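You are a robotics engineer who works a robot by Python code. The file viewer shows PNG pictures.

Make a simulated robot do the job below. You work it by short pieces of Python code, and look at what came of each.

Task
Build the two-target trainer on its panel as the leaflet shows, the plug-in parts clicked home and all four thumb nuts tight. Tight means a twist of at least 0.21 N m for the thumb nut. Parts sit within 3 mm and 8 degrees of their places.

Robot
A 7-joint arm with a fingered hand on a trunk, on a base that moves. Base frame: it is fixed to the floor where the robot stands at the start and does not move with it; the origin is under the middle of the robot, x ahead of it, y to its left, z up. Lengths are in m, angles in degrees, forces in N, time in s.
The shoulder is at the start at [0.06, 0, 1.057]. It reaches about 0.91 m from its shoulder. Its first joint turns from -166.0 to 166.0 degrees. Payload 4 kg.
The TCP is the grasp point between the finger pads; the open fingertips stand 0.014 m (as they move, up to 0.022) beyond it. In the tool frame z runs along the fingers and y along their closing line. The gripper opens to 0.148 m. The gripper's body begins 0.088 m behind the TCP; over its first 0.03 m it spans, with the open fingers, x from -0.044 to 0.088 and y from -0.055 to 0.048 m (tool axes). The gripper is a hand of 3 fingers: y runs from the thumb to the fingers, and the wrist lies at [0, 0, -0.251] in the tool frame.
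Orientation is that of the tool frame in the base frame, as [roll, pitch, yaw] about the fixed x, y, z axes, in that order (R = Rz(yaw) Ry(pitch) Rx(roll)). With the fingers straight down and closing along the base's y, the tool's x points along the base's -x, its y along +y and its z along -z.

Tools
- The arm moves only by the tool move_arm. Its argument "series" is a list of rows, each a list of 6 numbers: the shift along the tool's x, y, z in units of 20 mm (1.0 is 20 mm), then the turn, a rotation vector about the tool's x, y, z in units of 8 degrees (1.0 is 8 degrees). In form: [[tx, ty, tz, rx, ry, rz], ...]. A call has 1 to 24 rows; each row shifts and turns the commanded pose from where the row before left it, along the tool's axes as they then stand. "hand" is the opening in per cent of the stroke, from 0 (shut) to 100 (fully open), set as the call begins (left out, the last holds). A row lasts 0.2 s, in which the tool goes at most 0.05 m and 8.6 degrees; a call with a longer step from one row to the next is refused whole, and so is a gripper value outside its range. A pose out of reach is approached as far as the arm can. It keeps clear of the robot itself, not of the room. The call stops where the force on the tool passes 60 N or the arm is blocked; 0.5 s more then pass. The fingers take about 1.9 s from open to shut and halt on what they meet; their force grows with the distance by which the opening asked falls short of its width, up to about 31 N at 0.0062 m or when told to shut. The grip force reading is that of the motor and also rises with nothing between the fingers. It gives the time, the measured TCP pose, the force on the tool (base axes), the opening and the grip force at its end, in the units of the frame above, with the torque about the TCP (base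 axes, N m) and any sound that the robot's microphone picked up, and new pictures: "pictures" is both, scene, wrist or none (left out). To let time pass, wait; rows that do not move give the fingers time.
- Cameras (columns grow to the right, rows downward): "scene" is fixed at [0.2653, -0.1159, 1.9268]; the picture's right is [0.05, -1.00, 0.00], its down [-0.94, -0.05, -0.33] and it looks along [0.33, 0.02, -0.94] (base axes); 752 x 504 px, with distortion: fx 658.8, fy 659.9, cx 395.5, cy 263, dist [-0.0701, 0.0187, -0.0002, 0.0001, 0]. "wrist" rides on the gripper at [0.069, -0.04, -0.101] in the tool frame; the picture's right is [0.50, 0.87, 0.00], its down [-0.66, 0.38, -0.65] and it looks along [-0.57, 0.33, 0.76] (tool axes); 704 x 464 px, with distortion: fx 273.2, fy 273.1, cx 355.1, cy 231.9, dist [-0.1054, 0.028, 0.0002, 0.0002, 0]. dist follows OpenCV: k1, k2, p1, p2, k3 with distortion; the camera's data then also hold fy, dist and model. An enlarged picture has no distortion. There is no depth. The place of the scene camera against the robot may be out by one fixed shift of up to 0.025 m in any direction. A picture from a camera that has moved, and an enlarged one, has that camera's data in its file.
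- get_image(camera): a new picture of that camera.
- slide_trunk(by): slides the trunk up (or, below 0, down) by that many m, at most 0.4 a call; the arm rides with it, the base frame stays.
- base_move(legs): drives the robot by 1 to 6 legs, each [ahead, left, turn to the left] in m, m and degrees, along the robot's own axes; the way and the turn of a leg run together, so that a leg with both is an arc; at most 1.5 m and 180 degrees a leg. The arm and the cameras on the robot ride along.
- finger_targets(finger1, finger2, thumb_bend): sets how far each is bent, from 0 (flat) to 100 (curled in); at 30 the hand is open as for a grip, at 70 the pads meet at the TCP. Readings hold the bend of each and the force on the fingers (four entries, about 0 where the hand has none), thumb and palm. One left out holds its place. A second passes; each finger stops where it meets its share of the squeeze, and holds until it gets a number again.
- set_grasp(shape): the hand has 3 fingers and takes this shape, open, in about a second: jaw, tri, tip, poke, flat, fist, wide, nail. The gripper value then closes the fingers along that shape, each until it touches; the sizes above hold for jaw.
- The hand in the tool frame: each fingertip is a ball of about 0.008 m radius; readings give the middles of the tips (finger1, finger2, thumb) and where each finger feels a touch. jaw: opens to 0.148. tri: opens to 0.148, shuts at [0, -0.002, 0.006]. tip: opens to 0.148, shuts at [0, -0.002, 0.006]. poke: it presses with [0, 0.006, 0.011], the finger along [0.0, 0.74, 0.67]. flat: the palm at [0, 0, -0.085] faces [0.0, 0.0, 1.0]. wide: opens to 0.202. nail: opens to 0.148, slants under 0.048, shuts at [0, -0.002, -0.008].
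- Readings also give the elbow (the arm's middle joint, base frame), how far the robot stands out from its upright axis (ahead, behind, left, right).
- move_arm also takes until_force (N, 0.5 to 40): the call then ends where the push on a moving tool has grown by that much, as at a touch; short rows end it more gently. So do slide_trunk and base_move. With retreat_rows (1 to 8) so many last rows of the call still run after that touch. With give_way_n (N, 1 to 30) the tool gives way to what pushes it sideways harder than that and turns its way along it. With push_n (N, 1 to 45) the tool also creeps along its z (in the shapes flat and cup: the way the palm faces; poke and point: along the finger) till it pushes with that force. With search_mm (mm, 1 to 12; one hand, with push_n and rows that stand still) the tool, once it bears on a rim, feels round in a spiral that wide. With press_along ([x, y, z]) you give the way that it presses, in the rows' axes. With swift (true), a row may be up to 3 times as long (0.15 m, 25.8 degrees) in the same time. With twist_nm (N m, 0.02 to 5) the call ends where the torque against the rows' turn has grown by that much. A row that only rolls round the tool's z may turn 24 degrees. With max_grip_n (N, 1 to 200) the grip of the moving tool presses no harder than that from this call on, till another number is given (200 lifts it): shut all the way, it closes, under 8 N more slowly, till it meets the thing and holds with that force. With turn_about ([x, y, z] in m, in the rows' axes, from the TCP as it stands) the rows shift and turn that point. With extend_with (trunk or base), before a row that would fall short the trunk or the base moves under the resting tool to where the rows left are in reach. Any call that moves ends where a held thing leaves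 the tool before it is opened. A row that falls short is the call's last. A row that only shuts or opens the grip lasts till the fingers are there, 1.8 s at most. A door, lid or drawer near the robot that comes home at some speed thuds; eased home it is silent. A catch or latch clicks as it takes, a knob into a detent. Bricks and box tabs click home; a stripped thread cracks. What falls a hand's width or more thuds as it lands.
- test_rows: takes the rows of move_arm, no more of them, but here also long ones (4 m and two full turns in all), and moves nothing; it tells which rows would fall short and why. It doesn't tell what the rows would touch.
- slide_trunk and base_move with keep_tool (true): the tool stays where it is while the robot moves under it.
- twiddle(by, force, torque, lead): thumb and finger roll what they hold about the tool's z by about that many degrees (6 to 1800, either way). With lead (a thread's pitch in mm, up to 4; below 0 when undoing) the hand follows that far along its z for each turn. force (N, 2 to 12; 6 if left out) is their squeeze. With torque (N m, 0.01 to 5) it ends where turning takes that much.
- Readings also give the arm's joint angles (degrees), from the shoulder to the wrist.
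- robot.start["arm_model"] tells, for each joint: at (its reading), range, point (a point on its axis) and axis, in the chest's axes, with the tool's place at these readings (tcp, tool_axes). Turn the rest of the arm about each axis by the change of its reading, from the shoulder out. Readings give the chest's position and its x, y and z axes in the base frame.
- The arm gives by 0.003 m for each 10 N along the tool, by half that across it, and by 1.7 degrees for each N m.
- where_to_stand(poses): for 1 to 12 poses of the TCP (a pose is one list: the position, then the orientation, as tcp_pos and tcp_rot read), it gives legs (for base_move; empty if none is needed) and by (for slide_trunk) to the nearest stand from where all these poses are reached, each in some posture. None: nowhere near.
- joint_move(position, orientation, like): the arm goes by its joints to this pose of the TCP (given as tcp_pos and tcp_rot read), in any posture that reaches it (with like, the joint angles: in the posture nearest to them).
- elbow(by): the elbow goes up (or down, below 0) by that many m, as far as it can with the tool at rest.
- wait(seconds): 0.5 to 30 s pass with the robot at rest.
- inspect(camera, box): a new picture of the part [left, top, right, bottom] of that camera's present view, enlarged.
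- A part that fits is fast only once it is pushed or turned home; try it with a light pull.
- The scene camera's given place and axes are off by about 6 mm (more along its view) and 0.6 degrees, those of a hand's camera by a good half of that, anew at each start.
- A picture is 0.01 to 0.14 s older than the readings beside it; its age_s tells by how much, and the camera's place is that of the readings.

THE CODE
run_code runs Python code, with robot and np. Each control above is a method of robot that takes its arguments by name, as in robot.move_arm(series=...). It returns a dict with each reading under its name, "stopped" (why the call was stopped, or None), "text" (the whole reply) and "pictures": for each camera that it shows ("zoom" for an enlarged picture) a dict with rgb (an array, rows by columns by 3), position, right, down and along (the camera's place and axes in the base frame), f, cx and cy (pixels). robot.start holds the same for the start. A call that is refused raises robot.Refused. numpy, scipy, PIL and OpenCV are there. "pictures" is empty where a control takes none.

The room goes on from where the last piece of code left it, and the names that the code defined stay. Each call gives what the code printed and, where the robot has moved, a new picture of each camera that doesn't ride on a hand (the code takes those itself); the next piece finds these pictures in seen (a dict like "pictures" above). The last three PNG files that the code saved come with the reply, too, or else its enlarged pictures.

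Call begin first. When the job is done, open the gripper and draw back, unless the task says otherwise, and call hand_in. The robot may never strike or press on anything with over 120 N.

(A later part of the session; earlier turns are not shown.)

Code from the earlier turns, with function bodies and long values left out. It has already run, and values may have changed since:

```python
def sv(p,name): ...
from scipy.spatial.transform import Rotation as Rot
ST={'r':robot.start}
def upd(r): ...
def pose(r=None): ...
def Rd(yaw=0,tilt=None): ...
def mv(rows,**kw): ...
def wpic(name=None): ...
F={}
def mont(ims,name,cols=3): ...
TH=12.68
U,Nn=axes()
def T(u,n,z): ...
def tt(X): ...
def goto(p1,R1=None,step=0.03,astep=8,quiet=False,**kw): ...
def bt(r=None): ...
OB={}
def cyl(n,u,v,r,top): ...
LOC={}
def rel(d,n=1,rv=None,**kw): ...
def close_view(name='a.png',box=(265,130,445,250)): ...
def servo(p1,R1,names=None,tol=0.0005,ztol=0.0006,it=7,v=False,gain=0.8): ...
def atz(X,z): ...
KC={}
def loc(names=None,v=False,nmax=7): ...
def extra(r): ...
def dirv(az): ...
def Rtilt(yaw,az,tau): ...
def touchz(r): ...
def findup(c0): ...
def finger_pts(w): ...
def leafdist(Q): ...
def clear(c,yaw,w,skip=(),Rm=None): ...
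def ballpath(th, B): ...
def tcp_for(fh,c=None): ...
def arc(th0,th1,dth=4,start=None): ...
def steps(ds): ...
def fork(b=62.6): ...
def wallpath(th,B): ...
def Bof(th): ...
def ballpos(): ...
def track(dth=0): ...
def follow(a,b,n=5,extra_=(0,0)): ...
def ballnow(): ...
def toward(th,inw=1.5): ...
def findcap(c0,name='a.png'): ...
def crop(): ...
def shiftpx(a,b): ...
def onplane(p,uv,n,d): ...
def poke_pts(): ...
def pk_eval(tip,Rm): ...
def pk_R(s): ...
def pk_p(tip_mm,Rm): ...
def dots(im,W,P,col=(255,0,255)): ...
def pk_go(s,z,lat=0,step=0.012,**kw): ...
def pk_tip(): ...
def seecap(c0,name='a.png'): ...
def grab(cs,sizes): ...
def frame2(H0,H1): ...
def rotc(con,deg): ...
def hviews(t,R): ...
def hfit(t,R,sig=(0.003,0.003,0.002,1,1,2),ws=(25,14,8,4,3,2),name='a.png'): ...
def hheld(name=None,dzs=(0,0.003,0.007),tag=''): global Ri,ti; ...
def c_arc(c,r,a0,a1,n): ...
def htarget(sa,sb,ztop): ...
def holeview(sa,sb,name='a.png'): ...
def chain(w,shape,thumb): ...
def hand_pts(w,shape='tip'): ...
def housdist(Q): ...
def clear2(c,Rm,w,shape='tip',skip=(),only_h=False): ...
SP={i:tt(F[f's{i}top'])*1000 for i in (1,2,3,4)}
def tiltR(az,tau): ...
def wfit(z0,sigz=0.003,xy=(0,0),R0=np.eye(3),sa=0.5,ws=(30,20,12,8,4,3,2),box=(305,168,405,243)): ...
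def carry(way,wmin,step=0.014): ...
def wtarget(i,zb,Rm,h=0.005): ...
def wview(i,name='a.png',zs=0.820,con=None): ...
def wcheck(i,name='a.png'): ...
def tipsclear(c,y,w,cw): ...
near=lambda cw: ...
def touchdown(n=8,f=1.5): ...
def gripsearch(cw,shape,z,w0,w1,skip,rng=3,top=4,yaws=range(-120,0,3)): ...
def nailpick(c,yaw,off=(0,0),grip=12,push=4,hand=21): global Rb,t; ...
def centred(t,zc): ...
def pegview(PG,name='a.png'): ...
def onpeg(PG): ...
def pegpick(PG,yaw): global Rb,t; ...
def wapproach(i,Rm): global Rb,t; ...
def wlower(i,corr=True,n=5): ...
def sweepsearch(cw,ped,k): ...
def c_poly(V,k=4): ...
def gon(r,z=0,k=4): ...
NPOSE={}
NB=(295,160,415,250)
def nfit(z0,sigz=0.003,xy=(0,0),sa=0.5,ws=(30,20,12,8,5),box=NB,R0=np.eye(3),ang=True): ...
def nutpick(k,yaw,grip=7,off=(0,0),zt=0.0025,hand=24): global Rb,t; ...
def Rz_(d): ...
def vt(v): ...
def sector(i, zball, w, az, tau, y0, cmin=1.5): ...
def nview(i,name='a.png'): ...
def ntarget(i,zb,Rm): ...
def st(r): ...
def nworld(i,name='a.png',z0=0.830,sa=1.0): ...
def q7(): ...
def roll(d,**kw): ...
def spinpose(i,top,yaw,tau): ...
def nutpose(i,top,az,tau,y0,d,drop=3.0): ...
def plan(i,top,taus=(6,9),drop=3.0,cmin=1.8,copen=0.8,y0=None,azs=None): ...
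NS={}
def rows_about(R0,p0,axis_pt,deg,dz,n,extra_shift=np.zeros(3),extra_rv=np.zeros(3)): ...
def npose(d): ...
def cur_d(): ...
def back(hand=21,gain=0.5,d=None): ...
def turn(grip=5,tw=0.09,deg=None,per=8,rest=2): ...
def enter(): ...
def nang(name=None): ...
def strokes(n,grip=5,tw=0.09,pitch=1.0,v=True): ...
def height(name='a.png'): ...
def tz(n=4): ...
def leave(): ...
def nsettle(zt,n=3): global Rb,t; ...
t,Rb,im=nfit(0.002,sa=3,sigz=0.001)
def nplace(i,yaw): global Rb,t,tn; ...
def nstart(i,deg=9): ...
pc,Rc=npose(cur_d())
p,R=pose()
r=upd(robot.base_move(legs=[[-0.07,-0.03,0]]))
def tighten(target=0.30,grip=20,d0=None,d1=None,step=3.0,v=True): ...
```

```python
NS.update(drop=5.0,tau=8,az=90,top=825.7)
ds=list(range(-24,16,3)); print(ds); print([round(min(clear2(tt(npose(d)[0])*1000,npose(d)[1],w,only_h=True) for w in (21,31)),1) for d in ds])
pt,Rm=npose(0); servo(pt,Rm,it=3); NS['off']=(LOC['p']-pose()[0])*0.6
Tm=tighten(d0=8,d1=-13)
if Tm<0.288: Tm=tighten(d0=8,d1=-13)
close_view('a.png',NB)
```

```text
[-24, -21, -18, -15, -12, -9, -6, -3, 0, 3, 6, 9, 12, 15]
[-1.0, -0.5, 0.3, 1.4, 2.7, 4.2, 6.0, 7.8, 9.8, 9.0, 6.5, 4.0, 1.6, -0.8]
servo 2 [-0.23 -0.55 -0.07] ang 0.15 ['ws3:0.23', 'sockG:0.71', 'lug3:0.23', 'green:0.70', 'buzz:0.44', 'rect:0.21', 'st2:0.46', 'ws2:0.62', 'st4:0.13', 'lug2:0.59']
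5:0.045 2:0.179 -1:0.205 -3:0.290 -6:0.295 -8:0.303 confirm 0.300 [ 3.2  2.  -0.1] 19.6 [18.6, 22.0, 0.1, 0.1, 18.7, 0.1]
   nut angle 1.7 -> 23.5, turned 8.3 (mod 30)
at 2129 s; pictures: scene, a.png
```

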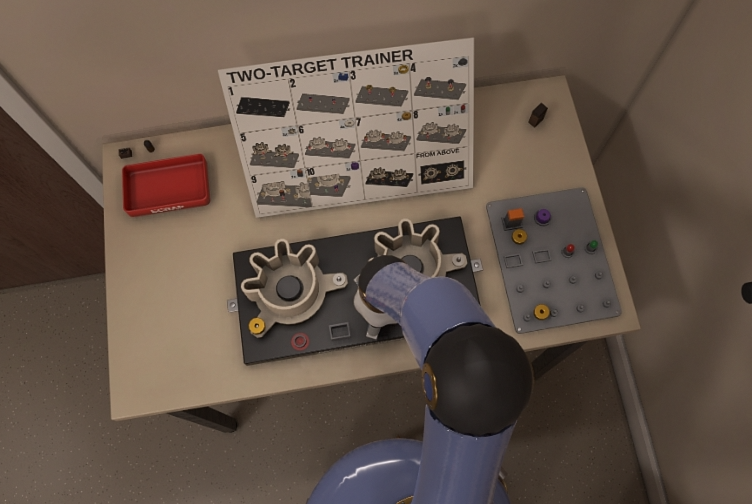

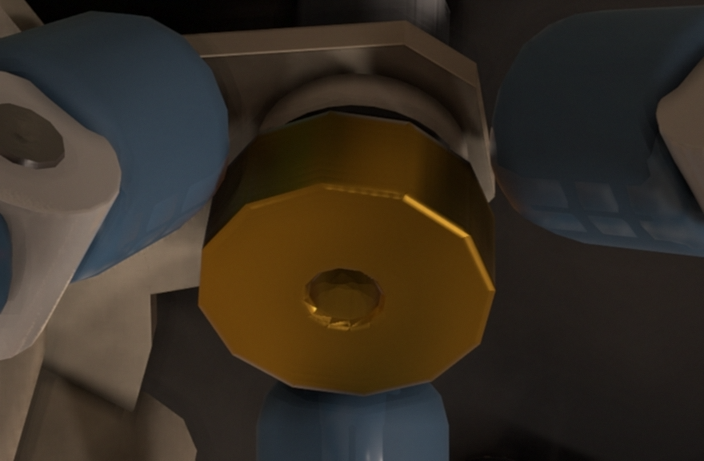

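```python
leave(); cyl('nut3',SP[3][0],SP[3][1],14,826); KC.pop('ws3')
c=tt(NPOSE['A'][0])*1000
print([(y,clear2(np.r_[c[:2],781.5],Rd(TH+y),33,skip=('nutA','tray','table'))) for y in range(-96,-68,3)])
def nutpick(k,yaw,grip=7,zt=0.0016,hand=22.5,off=(0,0)):
    global t,Rb
    Rg=Rd(TH+yaw); o=(off[0]*U+off[1]*Nn)/1000; c=NPOSE[k][0]+o; mv([[0]*6]*2,hand=hand)
    goto(atz(c,0.86),Rg,quiet=True); goto(atz(c,0.825),Rg,quiet=True,step=0.012); loc(v=True); rel(atz(c,0.806)-LOC['p'],n=4,rest=1,until_force=3)
    for z_ in (0.0195,0.012,0.006,zt):
        p,R=pose(); t,Rb,im=nfit(p[2]-0.7795,box=(295,135,415,235) if z_>0.01 else NB,xy=(R.T@-o)[:2])
        r=rel(R@(t-np.array([0,0,z_]))+o,n=3,rest=1,rv=Rot.from_matrix(Rg@R.T).as_rotvec(),until_force=3)
        if r['stopped'] or max(r['finger forces'])>1: bt(r); print(r['finger forces']); sv(im,'a.png'); wpic('w.png'); raise RuntimeError('touch')
    t,Rb,im=nfit(zt,xy=(R.T@-o)[:2])
    if abs(t[2]-zt)>0.0008: r=rel([0,0,-(t[2]-zt)],rest=2); t,Rb,im=nfit(zt,xy=(R.T@-o)[:2])
    bt(r); print(r['finger forces'])
    r=mv([[0]*6]*4,hand=0,max_grip_n=grip); bt(r); r=mv([[0]*6]*2)
    t,Rb,im0=nfit(zt,sa=4,sigz=0.001)
    r=rel([0,0,0.015],n=3,rest=1); bt(r)
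    t,Rb,im=nfit(zt,sa=4,sigz=0.001); mont([im0,im],'b.png')
goto(T(0.1,-0.08,0.895),Rd(TH-10),quiet=True); goto(T(0.30,-0.0,0.895),Rd(TH-70),quiet=True)
nutpick('A',-84,off=(0.7,0))
```

```text
nut 3 [  0.23  -1.04 826.95] z on axis 825.55 tilt [ 0.  -0.9] ang 23.7 0.81
[(-96, (-0.5, 'nestor')), (-93, (0.2, 'nestor')), (-90, (1.0, 'nest1')), (-87, (1.7, 'nest1')), (-84, (2.1, 'nestor')), (-81, (1.2, 'nestor')), (-78, (0.3, 'nestor')), (-75, (-0.5, 'nestor')), (-72, (-1.2, 'nestor')), (-69, (-1.7, 'nestor'))]
loc [325.99  39.67 825.04] yaw -83.97 tilt 0.13 -0.11 ['nest1:0.50', 'pd00:0.24', 'nest:0.38', 'pd01:0.27', 'scrBL:0.44', 'pd11:0.21'] d [ 0.8 -0.6  1.3]
nut [ 1.93 -0.51 23.07] axis [-0.2  0.4] ang 13.0 0.83
nut [ 0.34  0.53 19.92] axis [-0.3  0.4] ang 12.7 0.81
nut [-0.69  0.61 12.8 ] axis [ 1.5 -0.6] ang 12.5 0.72
nut [ 2.73 -0.74  4.89] axis [-0.4  0.1] ang 12.4 0.81
nut [-0.96  0.59  2.41] axis [ 1.5 -0.8] ang 12.2 0.72
nut [-0.98  0.5   2.21] axis [ 1.4 -0.8] ang 12.5 0.75
t=2144.5 T=[320.   36.2 783.8] yaw-TH=-84.2 tilt=(0.2,0.1) F=(0.1,0.7,0.7) Tq=[-0.01, 0.03, 0.02] w=0.0337 g=0.0 q7=-31.1 stop=None | mean force: [-0.04, -0.09, -0.27]
[0.1, 0.0, 0.0, 0.0, 0.0, 0.1]
t=2146.1 T=[320.   36.1 783.6] yaw-TH=-84.2 tilt=(0.2,0.1) F=(-0.1,-0.6,0.2) Tq=[0.0, -0.02, 0.04] w=0.0236 g=5.0 q7=-31.1 stop=None | mean force: [-0.23, 0.02, 0.16] | touch: [[0.0125, 0.0074, 0.0059], [-0.0129, 0.0066, 0.0062], [-0.0001, -0.0132, 0.0063]]
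nut [ 0.41 -0.16  1.61] axis [ 2.6 -1.4] ang 12.5 0.78
t=2147.9 T=[320.6  36.4 798.3] yaw-TH=-84.2 tilt=(0.2,0.2) F=(-0.5,0.1,-0.6) Tq=[0.0, -0.01, 0.02] w=0.0242 g=4.9 q7=-31.2 stop=None | touch: [[0.0121, 0.0072, 0.0055], [-0.0121, 0.0077, 0.0066], [-0.0002, -0.0131, 0.0058]]
nut [ 0.49 -0.23  1.56] axis [ 2.3 -1.2] ang 12.6 0.78
at 2148 s; pictures: scene, a.png, b.png
```

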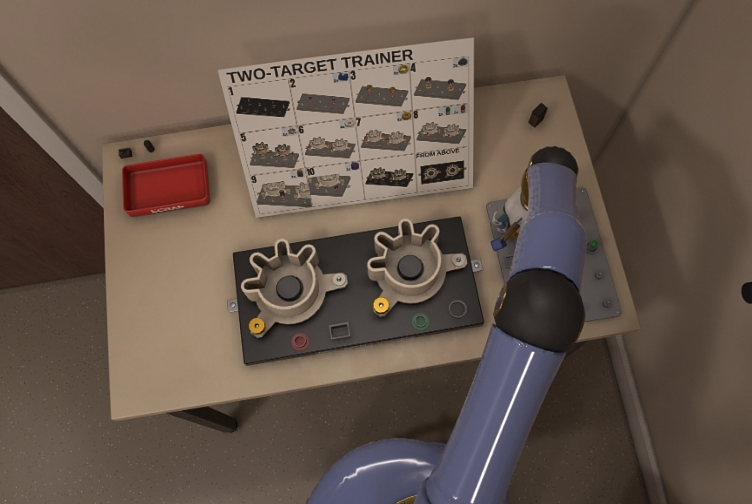

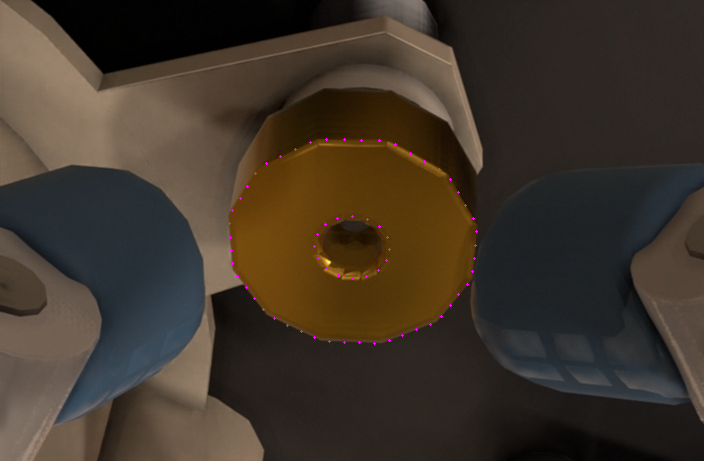

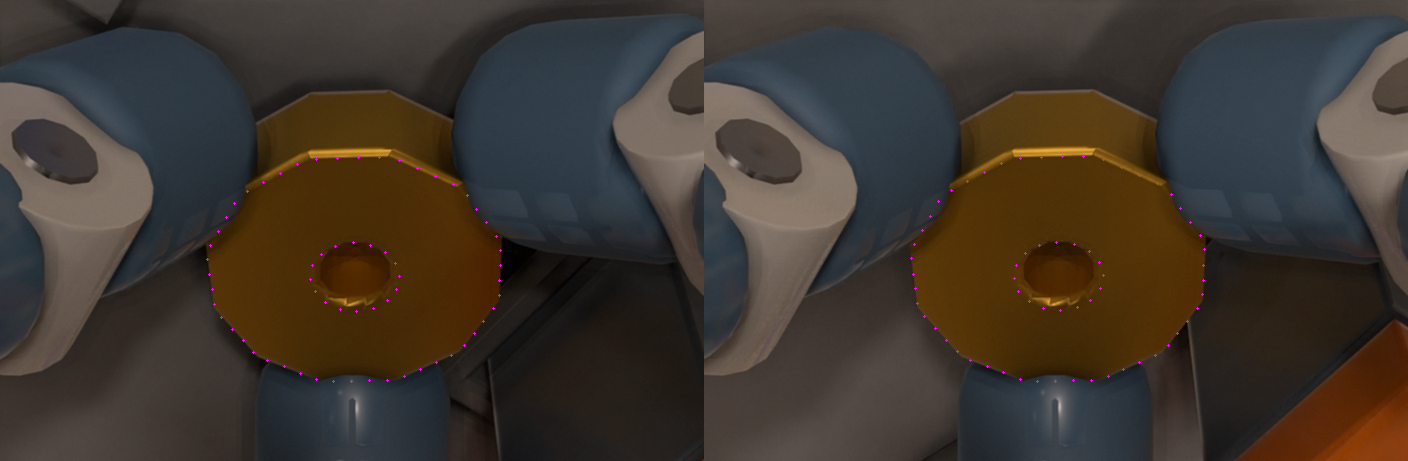

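```python
OB.pop('nutA')
print([(y,clear2(np.r_[SP[4][:2],831.5],Rd(TH+y),22,only_h=True),clear2(np.r_[SP[4][:2],832.5],Rd(TH+y),31,only_h=True)) for y in range(-21,3,3)])
carry([(321,30,835,-84),(300,5,858,-55),(260,-10,866,-25),(225,-4,866,-8),(196,0,860,-8)],0.019)
nplace(4,-8)
```

```text
[(-21, -0.3, -1.4), (-18, 1.7, 0.9), (-15, 3.8, 3.2), (-12, 6.0, 5.5), (-9, 5.2, 3.7), (-6, 3.3, 1.6), (-3, 1.7, -0.3), (0, 0.3, -1.9)]
t=2155.2 T=[192.9  -0.4 860.9] yaw-TH=-8.2 tilt=(-0.3,-0.1) F=(0.5,0.4,-1.2) Tq=[0.0, -0.01, 0.03] w=0.0242 g=4.8 q7=-83.6 stop=None | touch: [[0.011, 0.0075, 0.0058], [-0.0121, 0.0063, 0.0058], [0.0003, -0.0126, 0.0053]]
nut [ 0.7  -0.53  1.38] axis [-0.4  0.3] ang 13.1 0.72
centred [-0.05 -0.09  2.5 ]
loc [194.43  -1.03 860.74] yaw -8.24 tilt -0.35 -0.00 ['lug4:0.31', 'buzz:0.48', 'sockG:0.59', 'green:0.44', 'nest1:0.59', 'lug3:0.34', 'nest:0.51', 'pu:0.54'] d [ 0.3  1.4 -0.3]
clear 7.0 4.7 3.1
servo 2 [ 0.22 -0.28 -0.12] ang 0.47 ['ws4:0.18', 'lug4:0.24', 'buzz:0.40', 'sockG:0.62', 'green:0.49', 'nest1:0.53', 'lug3:0.39', 'nest:0.47', 'pu:0.67']
[195.1   1.1 839. ] [0.05 0.26 0.1 ] [4.3, 3.7, 0.0, 0.0, 4.5, 0.0] []
[195.2  -0.1 837.8] [ 0.15  0.42 -0.04] [4.1, 4.5, 0.1, 0.1, 4.6, 0.1] []
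[195.1   0.  837.4] [-0.3   0.38  0.17] [4.0, 4.6, 0.0, 0.1, 4.6, 0.0] []
[196.5  -0.7 835.9] [ 0.42  0.21 -0.03] [3.7, 4.3, 0.0, 0.0, 4.5, 0.0] []
[196.6  -0.5 835.5] [0.69 0.23 0.19] [3.9, 4.2, 0.0, 0.0, 4.6, 0.0] []
[195.5  -1.7 834.3] [ 2.16 -0.45  0.27] [3.9, 5.8, 0.0, 0.0, 5.8, 0.0] []
[195.3  -1.6 833.8] [ 1.25 -0.02  0.19] [5.1, 6.2, 0.0, 0.1, 5.8, 0.0] []
[194.7  -1.1 833. ] [1.04 0.06 1.47] [4.0, 5.5, 0.1, 0.0, 4.4, 0.0] []
[195.6  -1.4 832.2] [2.47 0.84 3.34] [5.6, 7.7, 0.0, 0.0, 6.0, 0.1] []
nut [ 0.32 -0.55  0.84] axis [-0.2  0.1] ang 16.5 0.72
loc [196.01  -0.76 831.84] yaw -8.29 tilt 0.04 0.42 ['ws4:0.19', 'buzz:0.48', 'sockG:0.64', 'green:0.50', 'nest1:0.50', 'lug3:0.33', 'nest:0.43', 'pu:0.27'] d [-0.5 -0.2 -0.5]
nut top 0.8309897290460965
at 2166 s; pictures: scene, b.png, a.png
```

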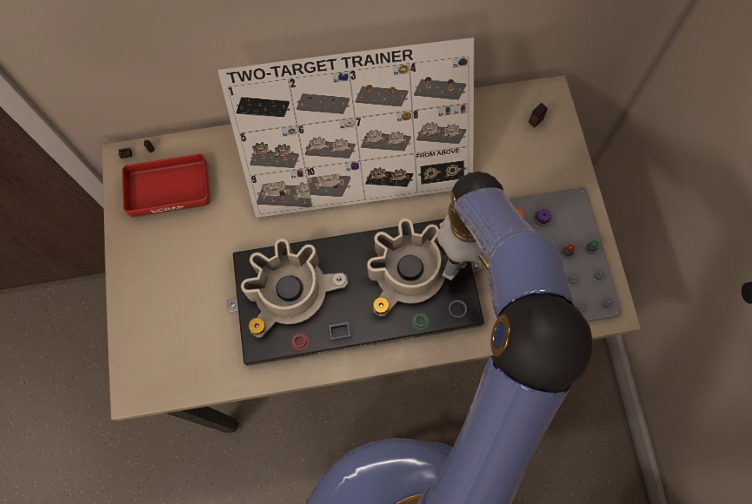

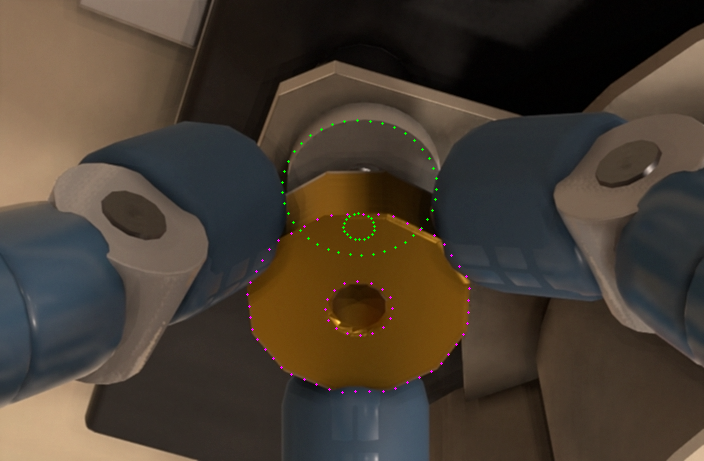

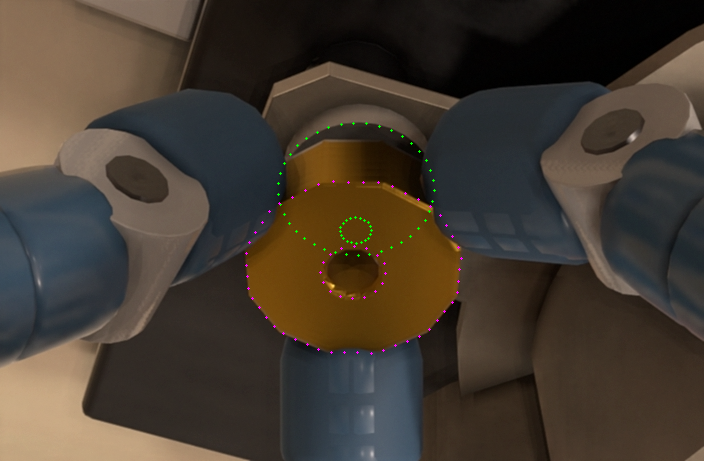

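```python
import inspect as _i
nstart(4,deg=8)
nworld(4,'a.png',sa=3)
NS.clear(); NS.update(i=4,top=830.2,az=135,tau=10,y0=-10,d0=28,d1=-10,mid=0,tot=0)
for top in (830.2,825.7):
  for az,tau in ((120,9),(120,11),(135,10),(135,12)):
    print(top,az,tau,[ (d,round(min(clear2(tt(nutpose(4,top,az,tau,-10,d)[0])*1000,nutpose(4,top,az,tau,-10,d)[1],22.5,only_h=True),clear2(tt(nutpose(4,top,az,tau,-10,d)[0])*1000,nutpose(4,top,az,tau,-10,d)[1],31,only_h=True)+1),1)) for d in (-14,-10,0,10,20,26,30)])
```

```text
[195.9  -1.3 832.3] yaw -16.0 [2.54, 0.87, 1.15] Tz 0.02 [5.3, 7.3, 0.0, 0.1, 5.9, 0.0] 0.0245  []
[195.9  -1.4 832. ] yaw -16.2 [0.5, 0.02, 0.75] Tz -0.01 [0.1, 0.1, 0.1, 0.0, 0.0, 0.1] 0.0298  []
nut 4 [  0.31  -0.85 831.11] z on axis 829.59 tilt [ 0.1 -0.7] ang 13.7 0.83
nut 4 [  0.32  -0.86 831.12] z on axis 829.58 tilt [ 0.2 -0.7] ang 13.6 0.83
830.2 120 9 [(-14, 0.4), (-10, 3.7), (0, 10.0), (10, 5.2), (20, 2.8), (26, 2.5), (30, 2.6)]
830.2 120 11 [(-14, 1.1), (-10, 4.4), (0, 11.0), (10, 6.5), (20, 4.1), (26, 3.9), (30, 4.0)]
830.2 135 10 [(-14, 1.7), (-10, 4.9), (0, 11.1), (10, 6.1), (20, 3.1), (26, 2.6), (30, 2.6)]
830.2 135 12 [(-14, 2.6), (-10, 5.6), (0, 12.1), (10, 7.3), (20, 4.4), (26, 3.9), (30, 3.8)]
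825.7 120 9 [(-14, 0.1), (-10, 3.5), (0, 9.3), (10, 4.3), (20, 1.6), (26, 1.3), (30, 1.4)]
825.7 120 11 [(-14, 1.0), (-10, 4.4), (0, 10.4), (10, 5.7), (20, 3.2), (26, 3.0), (30, 3.0)]
825.7 135 10 [(-14, 1.6), (-10, 4.9), (0, 10.6), (10, 5.2), (20, 2.0), (26, 1.4), (30, 1.4)]
825.7 135 12 [(-14, 2.6), (-10, 5.6), (0, 11.8), (10, 6.7), (20, 3.5), (26, 2.9), (30, 2.9)]
at 2170 s; pictures: scene, a.png
```

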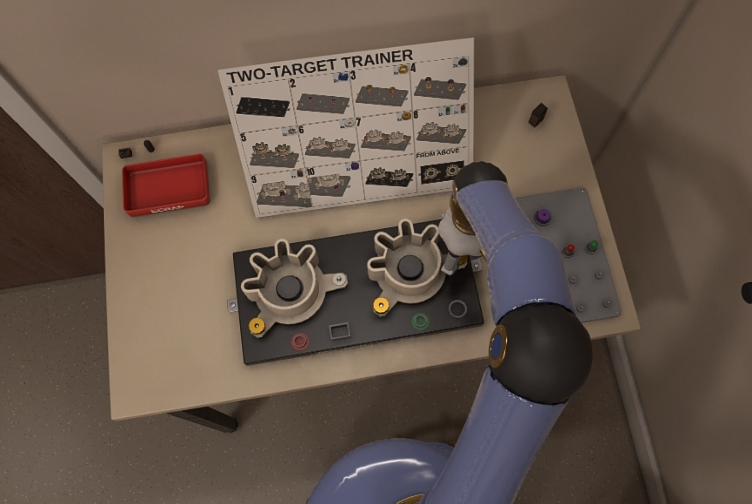

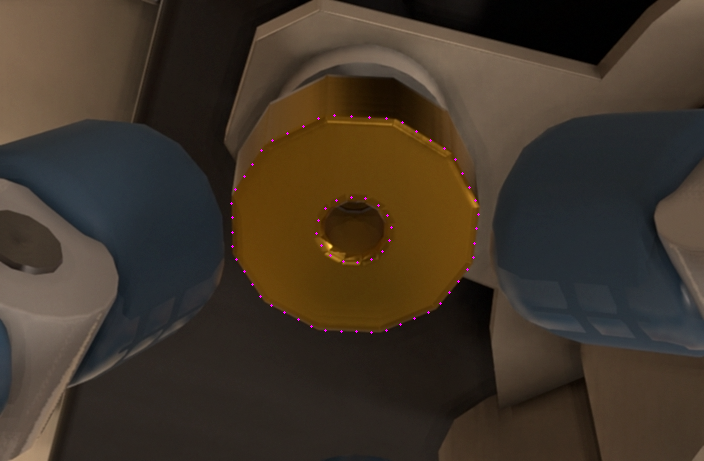

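```python
NS.clear(); NS.update(i=4,top=830.2,az=127,tau=11,y0=-10,d0=30,d1=-10,mid=0,tot=0)
enter(); height(None); r=strokes(9); height(); print(NS['tot'], r['joint angles'])
```

```text
servo 1 [-0.02 -0.52  0.18] ang 0.22 ['ws4:0.13', 'buzz:0.29', 'lug4:0.28', 'sockG:0.73', 'nest1:0.60', 'green:0.51', 'nest:0.44', 'lug3:0.49']
servo 1 [ 0.04 -0.49 -0.36] ang 0.12 ['buzz:0.39', 'ws4:0.17', 'lug4:0.29', 'sockG:0.73', 'nest1:0.60', 'green:0.53', 'nest:0.33', 'lug3:0.49']
[195.9  -2.1 834.2] yaw -10.5 [0.8, 0.5, 0.0] Tz -0.02 [0.1, 0.0, 0.0, 0.0, 0.0, 0.0] 0.0305  []
off [ 0.001  -0.0001 -0.0007]
nut 4 [  0.32  -0.16 830.04] z on axis 829.78 tilt [0.8 0.9] ang 14.0 0.91
0 40 [195.5  -0.5 831.9] [-1.48, -0.4, 0.83] 0.01 [3.3, 3.4, 3.0] 0.0243 []
1 40 [196.6  -1.9 835. ] [-0.98, 0.97, 0.19] 0.04 [3.5, 3.0, 3.9] 0.0242 []
2 40 [195.8  -1.8 833.4] [-0.89, 1.53, 0.08] 0.02 [4.6, 4.0, 4.9] 0.0244 []
3 40 [197.   -2.8 833.1] [-0.58, 0.96, 0.29] 0.01 [3.7, 2.2, 3.6] 0.0242 []
4 40 [195.5  -0.9 834.4] [-1.04, 1.06, 0.29] 0.01 [4.6, 3.1, 4.0] 0.0248 []
5 40 [196.3  -2.4 832.7] [2.04, 1.55, 0.76] 0.01 [3.7, 3.9, 5.6] 0.0235 []
6 40 [195.1  -2.8 834.8] [0.19, 2.38, 0.03] 0.03 [3.9, 2.9, 4.6] 0.0239 []
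7 40 [196.2  -1.8 833.1] [-0.73, -0.07, 0.78] 0.07 [3.9, 3.8, 3.8] 0.0218 []
8 40 [196.1  -1.4 834.1] [-1.09, -0.66, 0.33] 0.03 [3.1, 2.5, 2.8] 0.0246 []
nut 4 [  0.35  -0.57 829.38] z on axis 828.79 tilt [0.9 0.9] ang 0.6 0.91
360.69259927527315 [43.8, 37.5, 27.3, 107.9, -15.1, 31.4, -80.2]
at 2223 s; pictures: scene, a.png
```

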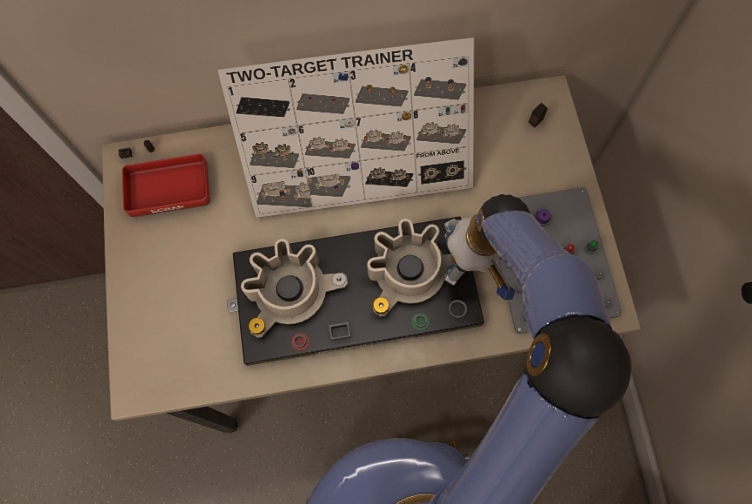

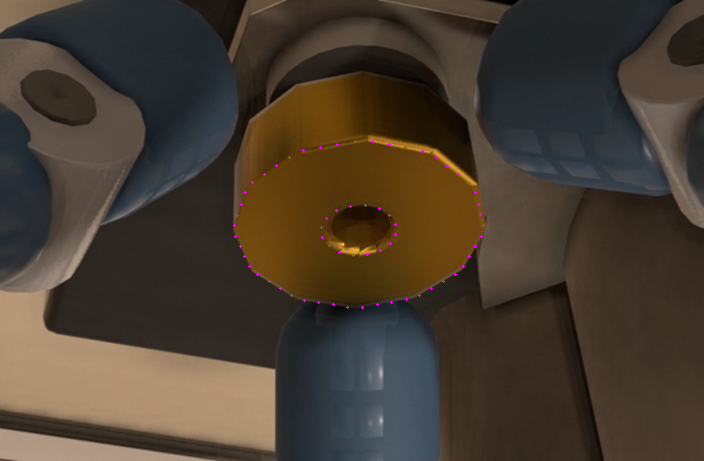

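```python
r=strokes(18,v=False); print(NS['tot'], r['stopped']); height(None)
if not r['stopped']:
    r=strokes(20,v=False); print(NS['tot'], r['stopped'])
height()
```

```text
1084.0122628201339 None
nut 4 [  0.42  -0.8  827.84] z on axis 827.01 tilt [0.7 1. ] ang 3.9 0.95
1601.7508590202194 stopped in row 5: the torque grew by the amount asked; the commanded pose is now the measured one
nut 4 [  0.53  -0.41 826.27] z on axis 825.74 tilt [1.3 0.8] ang 25.2 0.89
at 2384 s; pictures: scene, a.png
```

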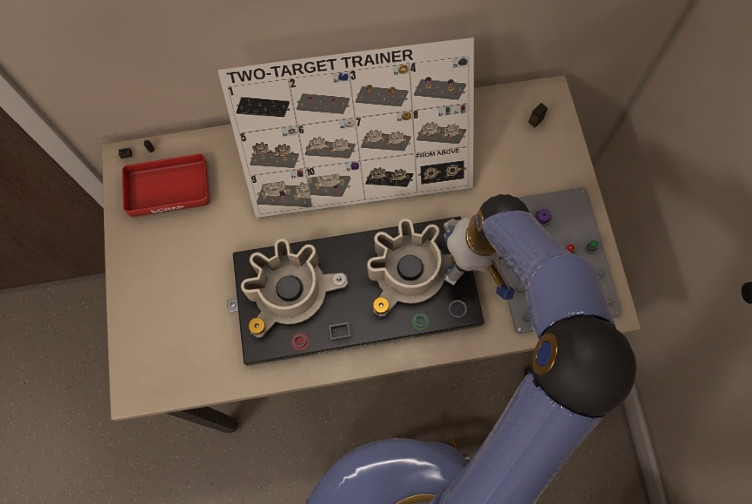

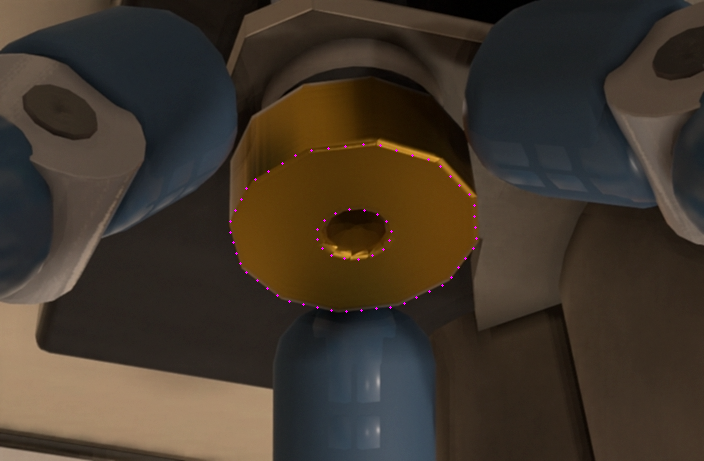

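```python
for az,tau in ((120,8),(135,8),(150,8),(135,9)):
    out=[]
    for d in (-14,-12,-10,-6,0,6,10,14,18,22):
        p_,R_=nutpose(4,825.7,az,tau,-10,d,5.0); c=tt(p_)*1000
        out.append((d,round(clear2(c,R_,22.5,only_h=True),1),round(clear2(c,R_,31,only_h=True),1)))
    print(az,tau,out)
```

```text
120 8 [(-14, -0.4, -1.4), (-12, 1.2, 0.3), (-10, 2.9, 2.1), (-6, 6.2, 5.5), (0, 9.3, 7.5), (6, 6.4, 4.1), (10, 4.8, 2.2), (14, 3.5, 0.7), (18, 2.6, -0.3), (22, 2.3, -0.8)]
135 8 [(-14, 0.7, -0.5), (-12, 2.3, 1.1), (-10, 3.8, 2.8), (-6, 6.9, 6.1), (0, 10.0, 8.2), (6, 6.8, 4.5), (10, 5.0, 2.4), (14, 3.5, 0.7), (18, 2.5, -0.6), (22, 1.8, -1.3)]
150 8 [(-14, 1.4, 0.1), (-12, 2.8, 1.7), (-10, 4.3, 3.3), (-6, 7.3, 6.5), (0, 10.3, 8.6), (6, 6.8, 4.7), (10, 4.8, 2.4), (14, 3.1, 0.4), (18, 1.8, -1.2), (22, 0.9, -2.2)]
135 9 [(-14, 1.3, -0.0), (-12, 2.8, 1.7), (-10, 4.3, 3.3), (-6, 7.5, 6.6), (0, 10.6, 8.9), (6, 7.5, 5.3), (10, 5.7, 3.2), (14, 4.3, 1.5), (18, 3.2, 0.3), (22, 2.5, -0.5)]
at 2384 s; pictures: none, as the robot has not moved
```

```python
NS.update(drop=5.0,tau=8,az=135,top=825.7,d0=13,d1=-10)
servo(*npose(0),it=2); NS['off']=(LOC['p']-pose()[0])*0.6+np.array([0,0,-0.0003]); print(NS['off'])
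for k in range(3):
    Tm=tighten()
    if Tm>0.288: break
height()
```

```text
servo 1 [ 0.16  0.29 -0.4 ] ang 0.40 ['ws4:0.14', 'buzz:0.32', 'lug4:0.20', 'sockG:0.72', 'nest1:0.50', 'green:0.52', 'nest:0.34', 'lug3:0.49', 'pu:0.64']
[ 0.0004 -0.0005 -0.0002]
10:0.009 7:0.048 4:0.114 1:0.120 -2:0.149 -5:0.132 -7:0.142 -10:0.162 [-2.6  2.4  0.4] 19.6 [17.8, 17.1, 0.0, 0.0, 16.9, 0.0]
   nut angle 23.9 -> 8.8, turned 15.1 (mod 30)
10:0.142 7:0.157 4:0.168 1:0.169 -2:0.170 -5:0.206 -7:0.206 -10:0.215 [ 4.2 -0.1  0. ] 20.2 [16.3, 20.6, 0.0, 0.1, 19.7, 0.0]
   nut angle 8.8 -> 17.2, turned 21.6 (mod 30)
10:-0.038 7:0.012 4:0.066 1:0.120 -2:0.184 -5:0.215 -8:0.203 -10:0.229 [2.5 0.4 0.2] 20.3 [17.8, 18.9, 0.0, 0.0, 18.9, 0.0]
   nut angle 16.9 -> 10.4, turned 6.5 (mod 30)
nut 4 [  0.79  -0.74 826.07] z on axis 825.08 tilt [1.1 1.4] ang 11.4 0.88
at 2437 s; pictures: scene, a.png
```

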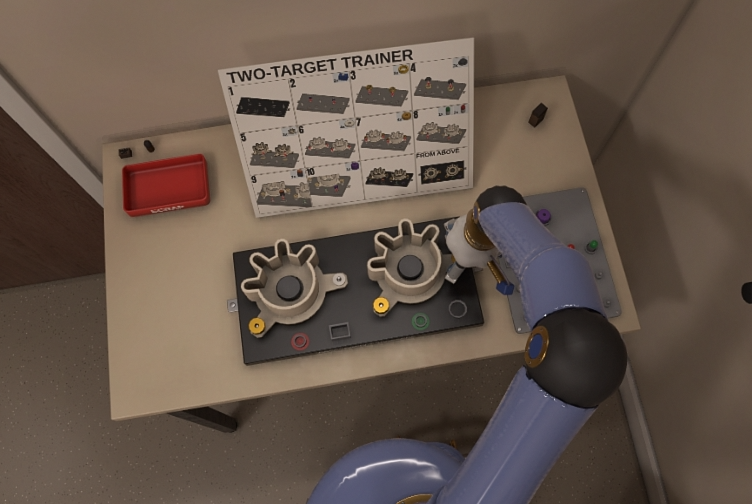

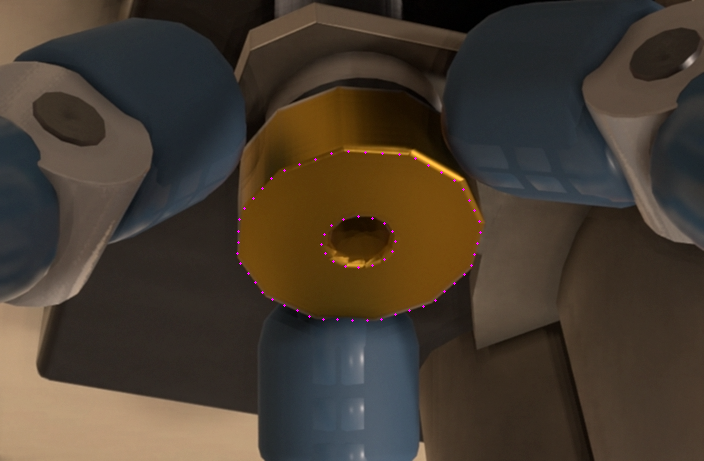

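```python
for k in range(4):
    Tm=tighten()
    if Tm>0.283: break
height()
```

```text
10:0.101 7:0.140 4:0.127 1:0.072 -2:0.061 -5:0.036 -8:0.036 -10:0.079 [-0.3  1.4 -0.2] 19.8 [19.9, 15.2, 0.1, 0.0, 16.1, 0.0]
   nut angle 11.2 -> 10.5, turned 0.8 (mod 30)
10:0.105 7:0.145 4:0.120 1:0.081 -2:0.050 -5:0.048 -8:0.059 -10:0.117 [-1.7  3.4  0.4] 19.6 [19.5, 13.2, 0.1, 0.0, 19.0, 0.1]
   nut angle 10.7 -> 10.7, turned 0.0 (mod 30)
10:0.120 7:0.160 4:0.170 1:0.121 -2:0.133 -5:0.143 -8:0.043 -10:0.023 [ 3.4 -1.2  0.2] 19.6 [18.6, 15.6, 0.1, 0.0, 15.4, 0.0]
   nut angle 10.5 -> 10.1, turned 0.4 (mod 30)
10:0.027 7:0.071 4:0.100 2:0.213 -2:0.021
Traceback (most recent call last):
  File "code240", line 2, in <module>
    Tm=tighten()
  File "code229", line 14, in tighten
    if np.linalg.norm(F_)>8: print(' '.join(log)); mv([[0]*6]*2,hand=21); raise RuntimeError(f"side force {F_} {r['joint angles']}")
                                                                          ^^^^^^^^^^^^^^^^^^^^^^^^^^^^^^^^^^^^^^^^^^^^^^^^^^^^^^^^^^
RuntimeError: side force [11.   6.1  6.1] [44.6, 40.6, 30.3, 103.5, -19.1, 37.3, -85.0]
at 2502 s; pictures: scene, 5915_zoom.png, 5944_zoom.png, 5946_zoom.png
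```

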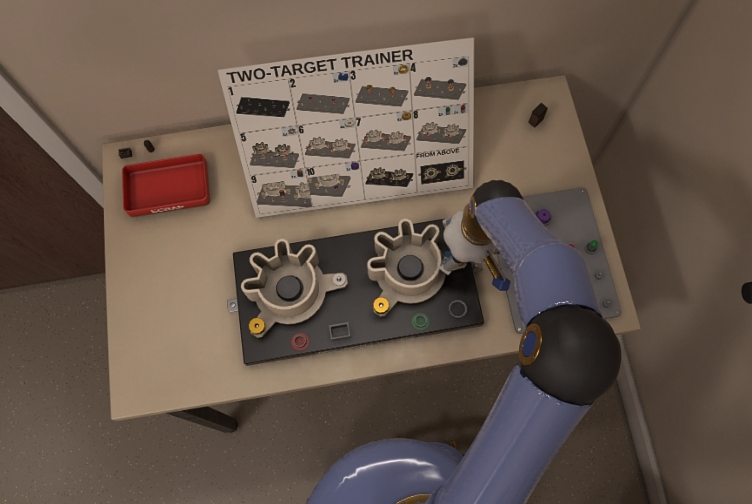

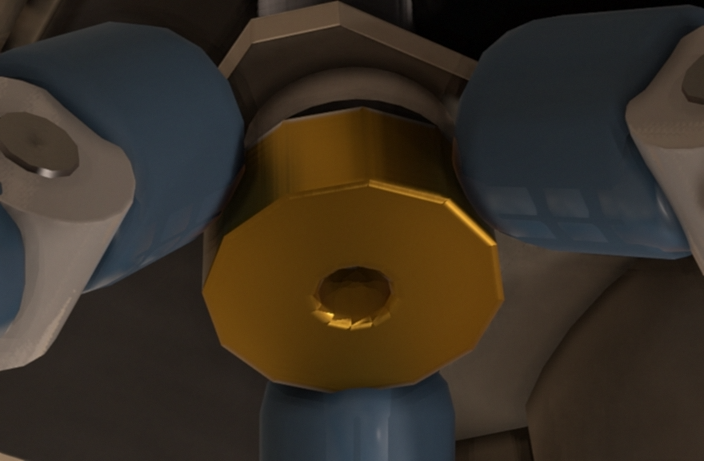

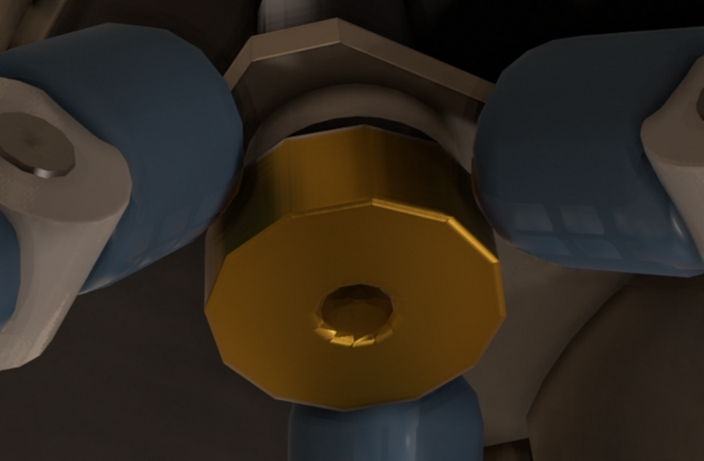

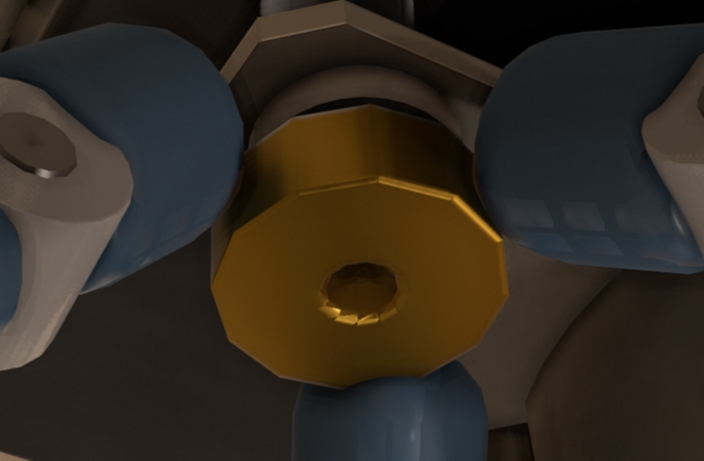

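```python
r=mv([[0]*6]*2); st(r); print(cur_d()); loc(v=True); print(np.round(tt(LOC['p'])*1000,1), np.round(tt(npose(cur_d())[0])*1000,1))
print(nang('a.png')); wpic('w.png'); print(r['text'])
```

```text
[194.2   7.6 833.6] yaw -11.8 [0.99, -0.12, 1.46] Tz -0.02 [1.6, 0.1, 0.0, 0.1, 0.6, 0.1] 0.031  []
-1.506435595448397
loc [195.17   7.27 832.13] yaw -11.86 tilt -5.49 5.98 ['ws4:0.18', 'lug4:0.31', 'buzz:0.30', 'sockG:0.54', 'nest1:0.65', 'green:0.26', 'nest:0.35', 'lug3:0.41'] d [-0.5 -0.6 -0.7]
[195.2   7.3 832.1] [196.4  -0.7 826.6]
(np.float64(22.36248619725876), array([ 0.8095,  0.9721, -4.381 ]), np.float64(0.21875))
t: 2503.1
tcp_pos: [0.645, -0.2247, 0.8336]
tcp_rot: [173.3, 4.7, -179.1]
force: [1.1, 0.8, 0.9]
mean force: [0.99, -0.12, 1.46]
torque: [0.02, 0.01, -0.02]
width: 0.031
gripper_force: 0.0
shape: tip
bend: [69.0, 71.0, 61.0]
finger forces: [1.6, 0.1, 0.0, 0.1, 0.6, 0.1]
fingertips: [[0.0066, 0.0152, 0.0004], [-0.0092, 0.0085, 0.0012], [-0.0007, -0.022, 0.0037]]
touch: [[0.0069, 0.0112, 0.0053], -, [0.0027, -0.0146, 0.0054]]
joint angles: [43.8, 41.0, 30.1, 102.3, -19.3, 38.7, -84.7]
elbow: [0.3792, -0.2957, 1.2916]
joints allow a turn about the tool's z of: [320.0, -120.0]
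trunk travel left (down, up): [-0.491, 0.099]
robot x, y, heading: [0.1029, -0.1978, 12.3]
stands out: [0.579, 0.343, 0.32, 0.319]
chest position: [0.1003, -0.1962, 1.056]
chest axes: [[0.9765, 0.2155, -0.0001], [-0.2155, 0.9765, 0.0], [0.0001, 0.0, 1.0]]
at 2503 s; pictures: scene, a.png, w.png
```

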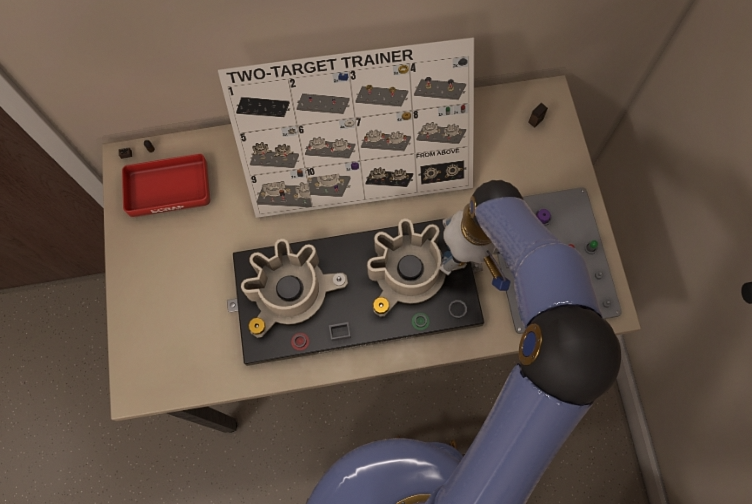

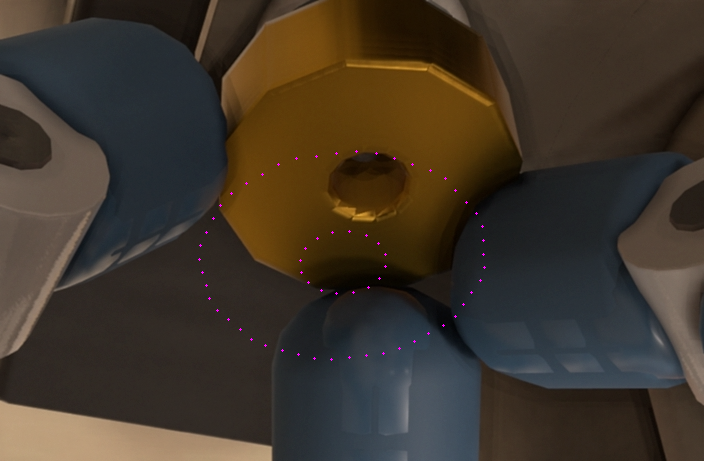

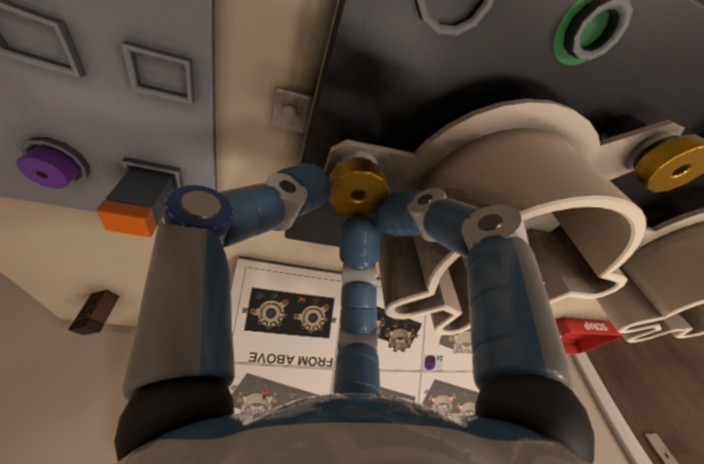

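```python
r=rel([0,0,0.012],n=3,rest=1); st(r)
pt,Rm=npose(0); servo(pt+[0,0,0.018],Rm,it=2); nworld(4,'a.png',z0=0.8257)
for az,tau,drop in ((135,3,5),(135,4,5),(135,5,5),(150,5,5),(150,6,5.5),(165,6,5.5),(180,6,5.5),(150,7,6),(170,8,6)):
    out=[]
    for d in (-12,-10,-8,-4,0,4,8,10,12,14):
        p_,R_=nutpose(4,825.7,az,tau,-10,d,drop); c=tt(p_)*1000
        out.append((d,round(clear2(c,R_,22.5,only_h=True),1),round(clear2(c,R_,29,only_h=True),1)))
    print(az,tau,drop,out)
```

```text
[195.5  -1.3 838.6] yaw -11.8 [-0.3, 0.3, -0.1] Tz -0.01 [0.0, 0.0, 0.0, 0.1, 0.0, 0.0] 0.0296  []
servo 1 [-0.65  0.24  0.28] ang 0.54 ['ws4:0.19', 'buzz:0.27', 'lug4:0.33', 'sockG:0.68', 'green:0.50', 'nest1:0.50', 'nest:0.47', 'lug3:0.44']
nut 4 [  0.52  -0.56 826.7 ] z on axis 825.84 tilt [1.  1.8] ang 11.3 0.88
135 3 5 [(-12, -0.4, -1.4), (-10, 1.1, 0.2), (-8, 2.6, 1.8), (-4, 5.7, 5.1), (0, 6.6, 5.5), (4, 4.1, 2.7), (8, 1.9, 0.2), (10, 1.0, -0.9), (12, 0.1, -1.9), (14, -0.7, -2.7)]
135 4 5 [(-12, 0.1, -0.8), (-10, 1.6, 0.8), (-8, 3.2, 2.4), (-4, 6.2, 5.7), (0, 7.3, 6.1), (4, 4.8, 3.4), (8, 2.7, 1.0), (10, 1.7, -0.0), (12, 0.9, -1.0), (14, 0.1, -1.8)]
135 5 5 [(-12, 0.7, -0.3), (-10, 2.2, 1.3), (-8, 3.7, 3.0), (-4, 6.8, 6.3), (0, 7.9, 6.8), (4, 5.5, 4.2), (8, 3.4, 1.9), (10, 2.5, 0.8), (12, 1.7, -0.1), (14, 0.9, -0.9)]
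150 5 5 [(-12, 1.0, 0.1), (-10, 2.5, 1.7), (-8, 4.0, 3.2), (-4, 7.0, 6.5), (0, 8.1, 7.1), (4, 5.7, 4.3), (8, 3.4, 1.8), (10, 2.4, 0.7), (12, 1.5, -0.3), (14, 0.7, -1.2)]
150 6 5.5 [(-12, 1.6, 0.7), (-10, 3.1, 2.2), (-8, 4.6, 3.8), (-4, 7.6, 7.1), (0, 8.8, 7.7), (4, 6.3, 5.0), (8, 4.1, 2.5), (10, 3.1, 1.4), (12, 2.2, 0.4), (14, 1.3, -0.5)]
165 6 5.5 [(-12, 1.8, 1.0), (-10, 3.3, 2.5), (-8, 4.7, 4.0), (-4, 7.7, 7.1), (0, 8.8, 7.7), (4, 6.2, 4.9), (8, 3.8, 2.2), (10, 2.7, 1.0), (12, 1.7, -0.1), (14, 0.8, -1.1)]
180 6 5.5 [(-12, 1.9, 1.0), (-10, 3.3, 2.4), (-8, 4.7, 3.9), (-4, 7.5, 6.9), (0, 8.7, 7.6), (4, 5.9, 4.6), (8, 3.3, 1.8), (10, 2.1, 0.5), (12, 1.0, -0.8), (14, 0.0, -1.9)]
150 7 6 [(-12, 2.2, 1.3), (-10, 3.7, 2.8), (-8, 5.2, 4.4), (-4, 8.2, 7.7), (0, 9.4, 8.3), (4, 7.0, 5.6), (8, 4.7, 3.2), (10, 3.7, 2.1), (12, 2.8, 1.0), (14, 2.0, 0.1)]
170 8 6 [(-12, 3.2, 2.2), (-10, 4.6, 3.7), (-8, 6.0, 5.2), (-4, 8.9, 8.2), (0, 10.1, 9.0), (4, 7.4, 6.1), (8, 5.0, 3.4), (10, 3.8, 2.2), (12, 2.8, 1.0), (14, 1.8, -0.2)]
at 2506 s; pictures: scene, a.png
```

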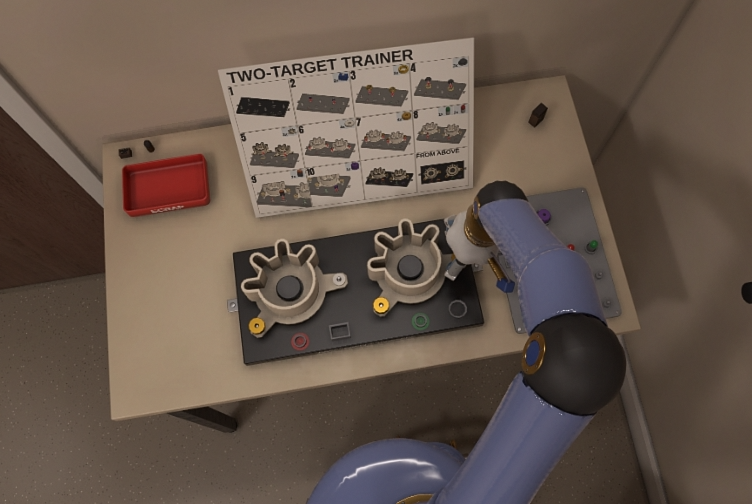

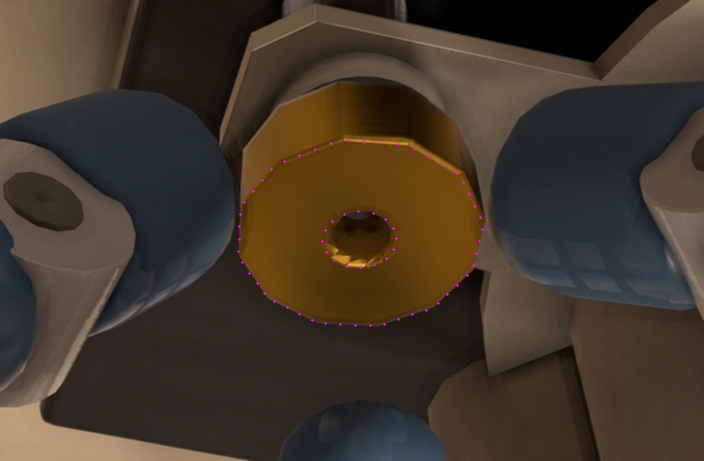

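```python
NS.update(drop=6.0,tau=6,az=150,top=825.7,d0=10,d1=-10)
pt,Rm=npose(0); servo(pt+[0,0,0.014],Rm,it=2)
r=rel([0,0,-0.014],n=5,rest=1,until_force=3); st(r); servo(pt,Rm,it=2); NS['off']=(LOC['p']-pose()[0])*0.6+np.array([0,0,-0.0003]); print(NS['off'])
back(d=10); print(nang())
r=mv([[0]*6]*3,hand=0,max_grip_n=20); r=mv([[0]*6]*3); st(r); print(r['fingertips'],r['touch'])
loc(v=True)
for q in r['touch']:
    try: print(np.round(tt(LOC['p']+LOC['R']@np.array(q))*1000-np.r_[SP[4][:2],0],1))
    except Exception as e: print(q)
print(nang('a.png'))
```

```text
servo 1 [-0.01  0.06  0.79] ang 0.28 ['ws4:0.18', 'lug4:0.30', 'buzz:0.43', 'sockG:0.66', 'nest1:0.63', 'green:0.48', 'nest:0.54', 'lug3:0.43', 'pu:0.66']
[195.8   0.6 825.5] yaw -10.0 [0.1, -1.1, -0.7] Tz 0.03 [0.0, 0.0, 0.1, 0.0, 0.1, 0.0] 0.0323  []
servo 1 [ 0.53 -0.01 -0.17] ang 0.27 ['ws4:0.18', 'buzz:0.40', 'lug4:0.22', 'sockG:0.69', 'nest1:0.55', 'green:0.51', 'nest:0.29', 'lug3:0.42', 'pu:0.56']
[ 0.0001 -0.0005 -0.0008]
(np.float64(10.406489725325207), array([ 1.0162, -0.6805,  0.9541]), np.float64(0.84375))
[194.4  -0.1 824.7] yaw -0.3 [-1.64, 0.63, 0.19] Tz -0.02 [12.0, 12.3, 0.0, 0.0, 11.6, 0.0] 0.0257  []
[[0.0161, 0.0086, 0.0048], [-0.0176, 0.01, 0.0051], [0.0, -0.0186, 0.0048]] [[0.0104, 0.0072, 0.005], [-0.0129, 0.0061, 0.0049], [0.0, -0.0142, 0.0061]]
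loc [195.84  -0.91 825.34] yaw -0.35 tilt -5.61 1.91 ['ws4:0.18', 'lug4:0.15', 'buzz:0.70', 'nest1:0.65', 'sockG:0.71', 'green:0.54', 'lug3:0.41'] d [-0.9  1.  -0.2]
[ -7.7 -11.  820.7]
[ -6.4  12.2 821.5]
[ 13.6  -0.7 817.9]
(np.float64(10.28487504292672), array([ 1.2811, -0.5585,  1.8285]), np.float64(0.8125))
at 2513 s; pictures: scene, a.png
```

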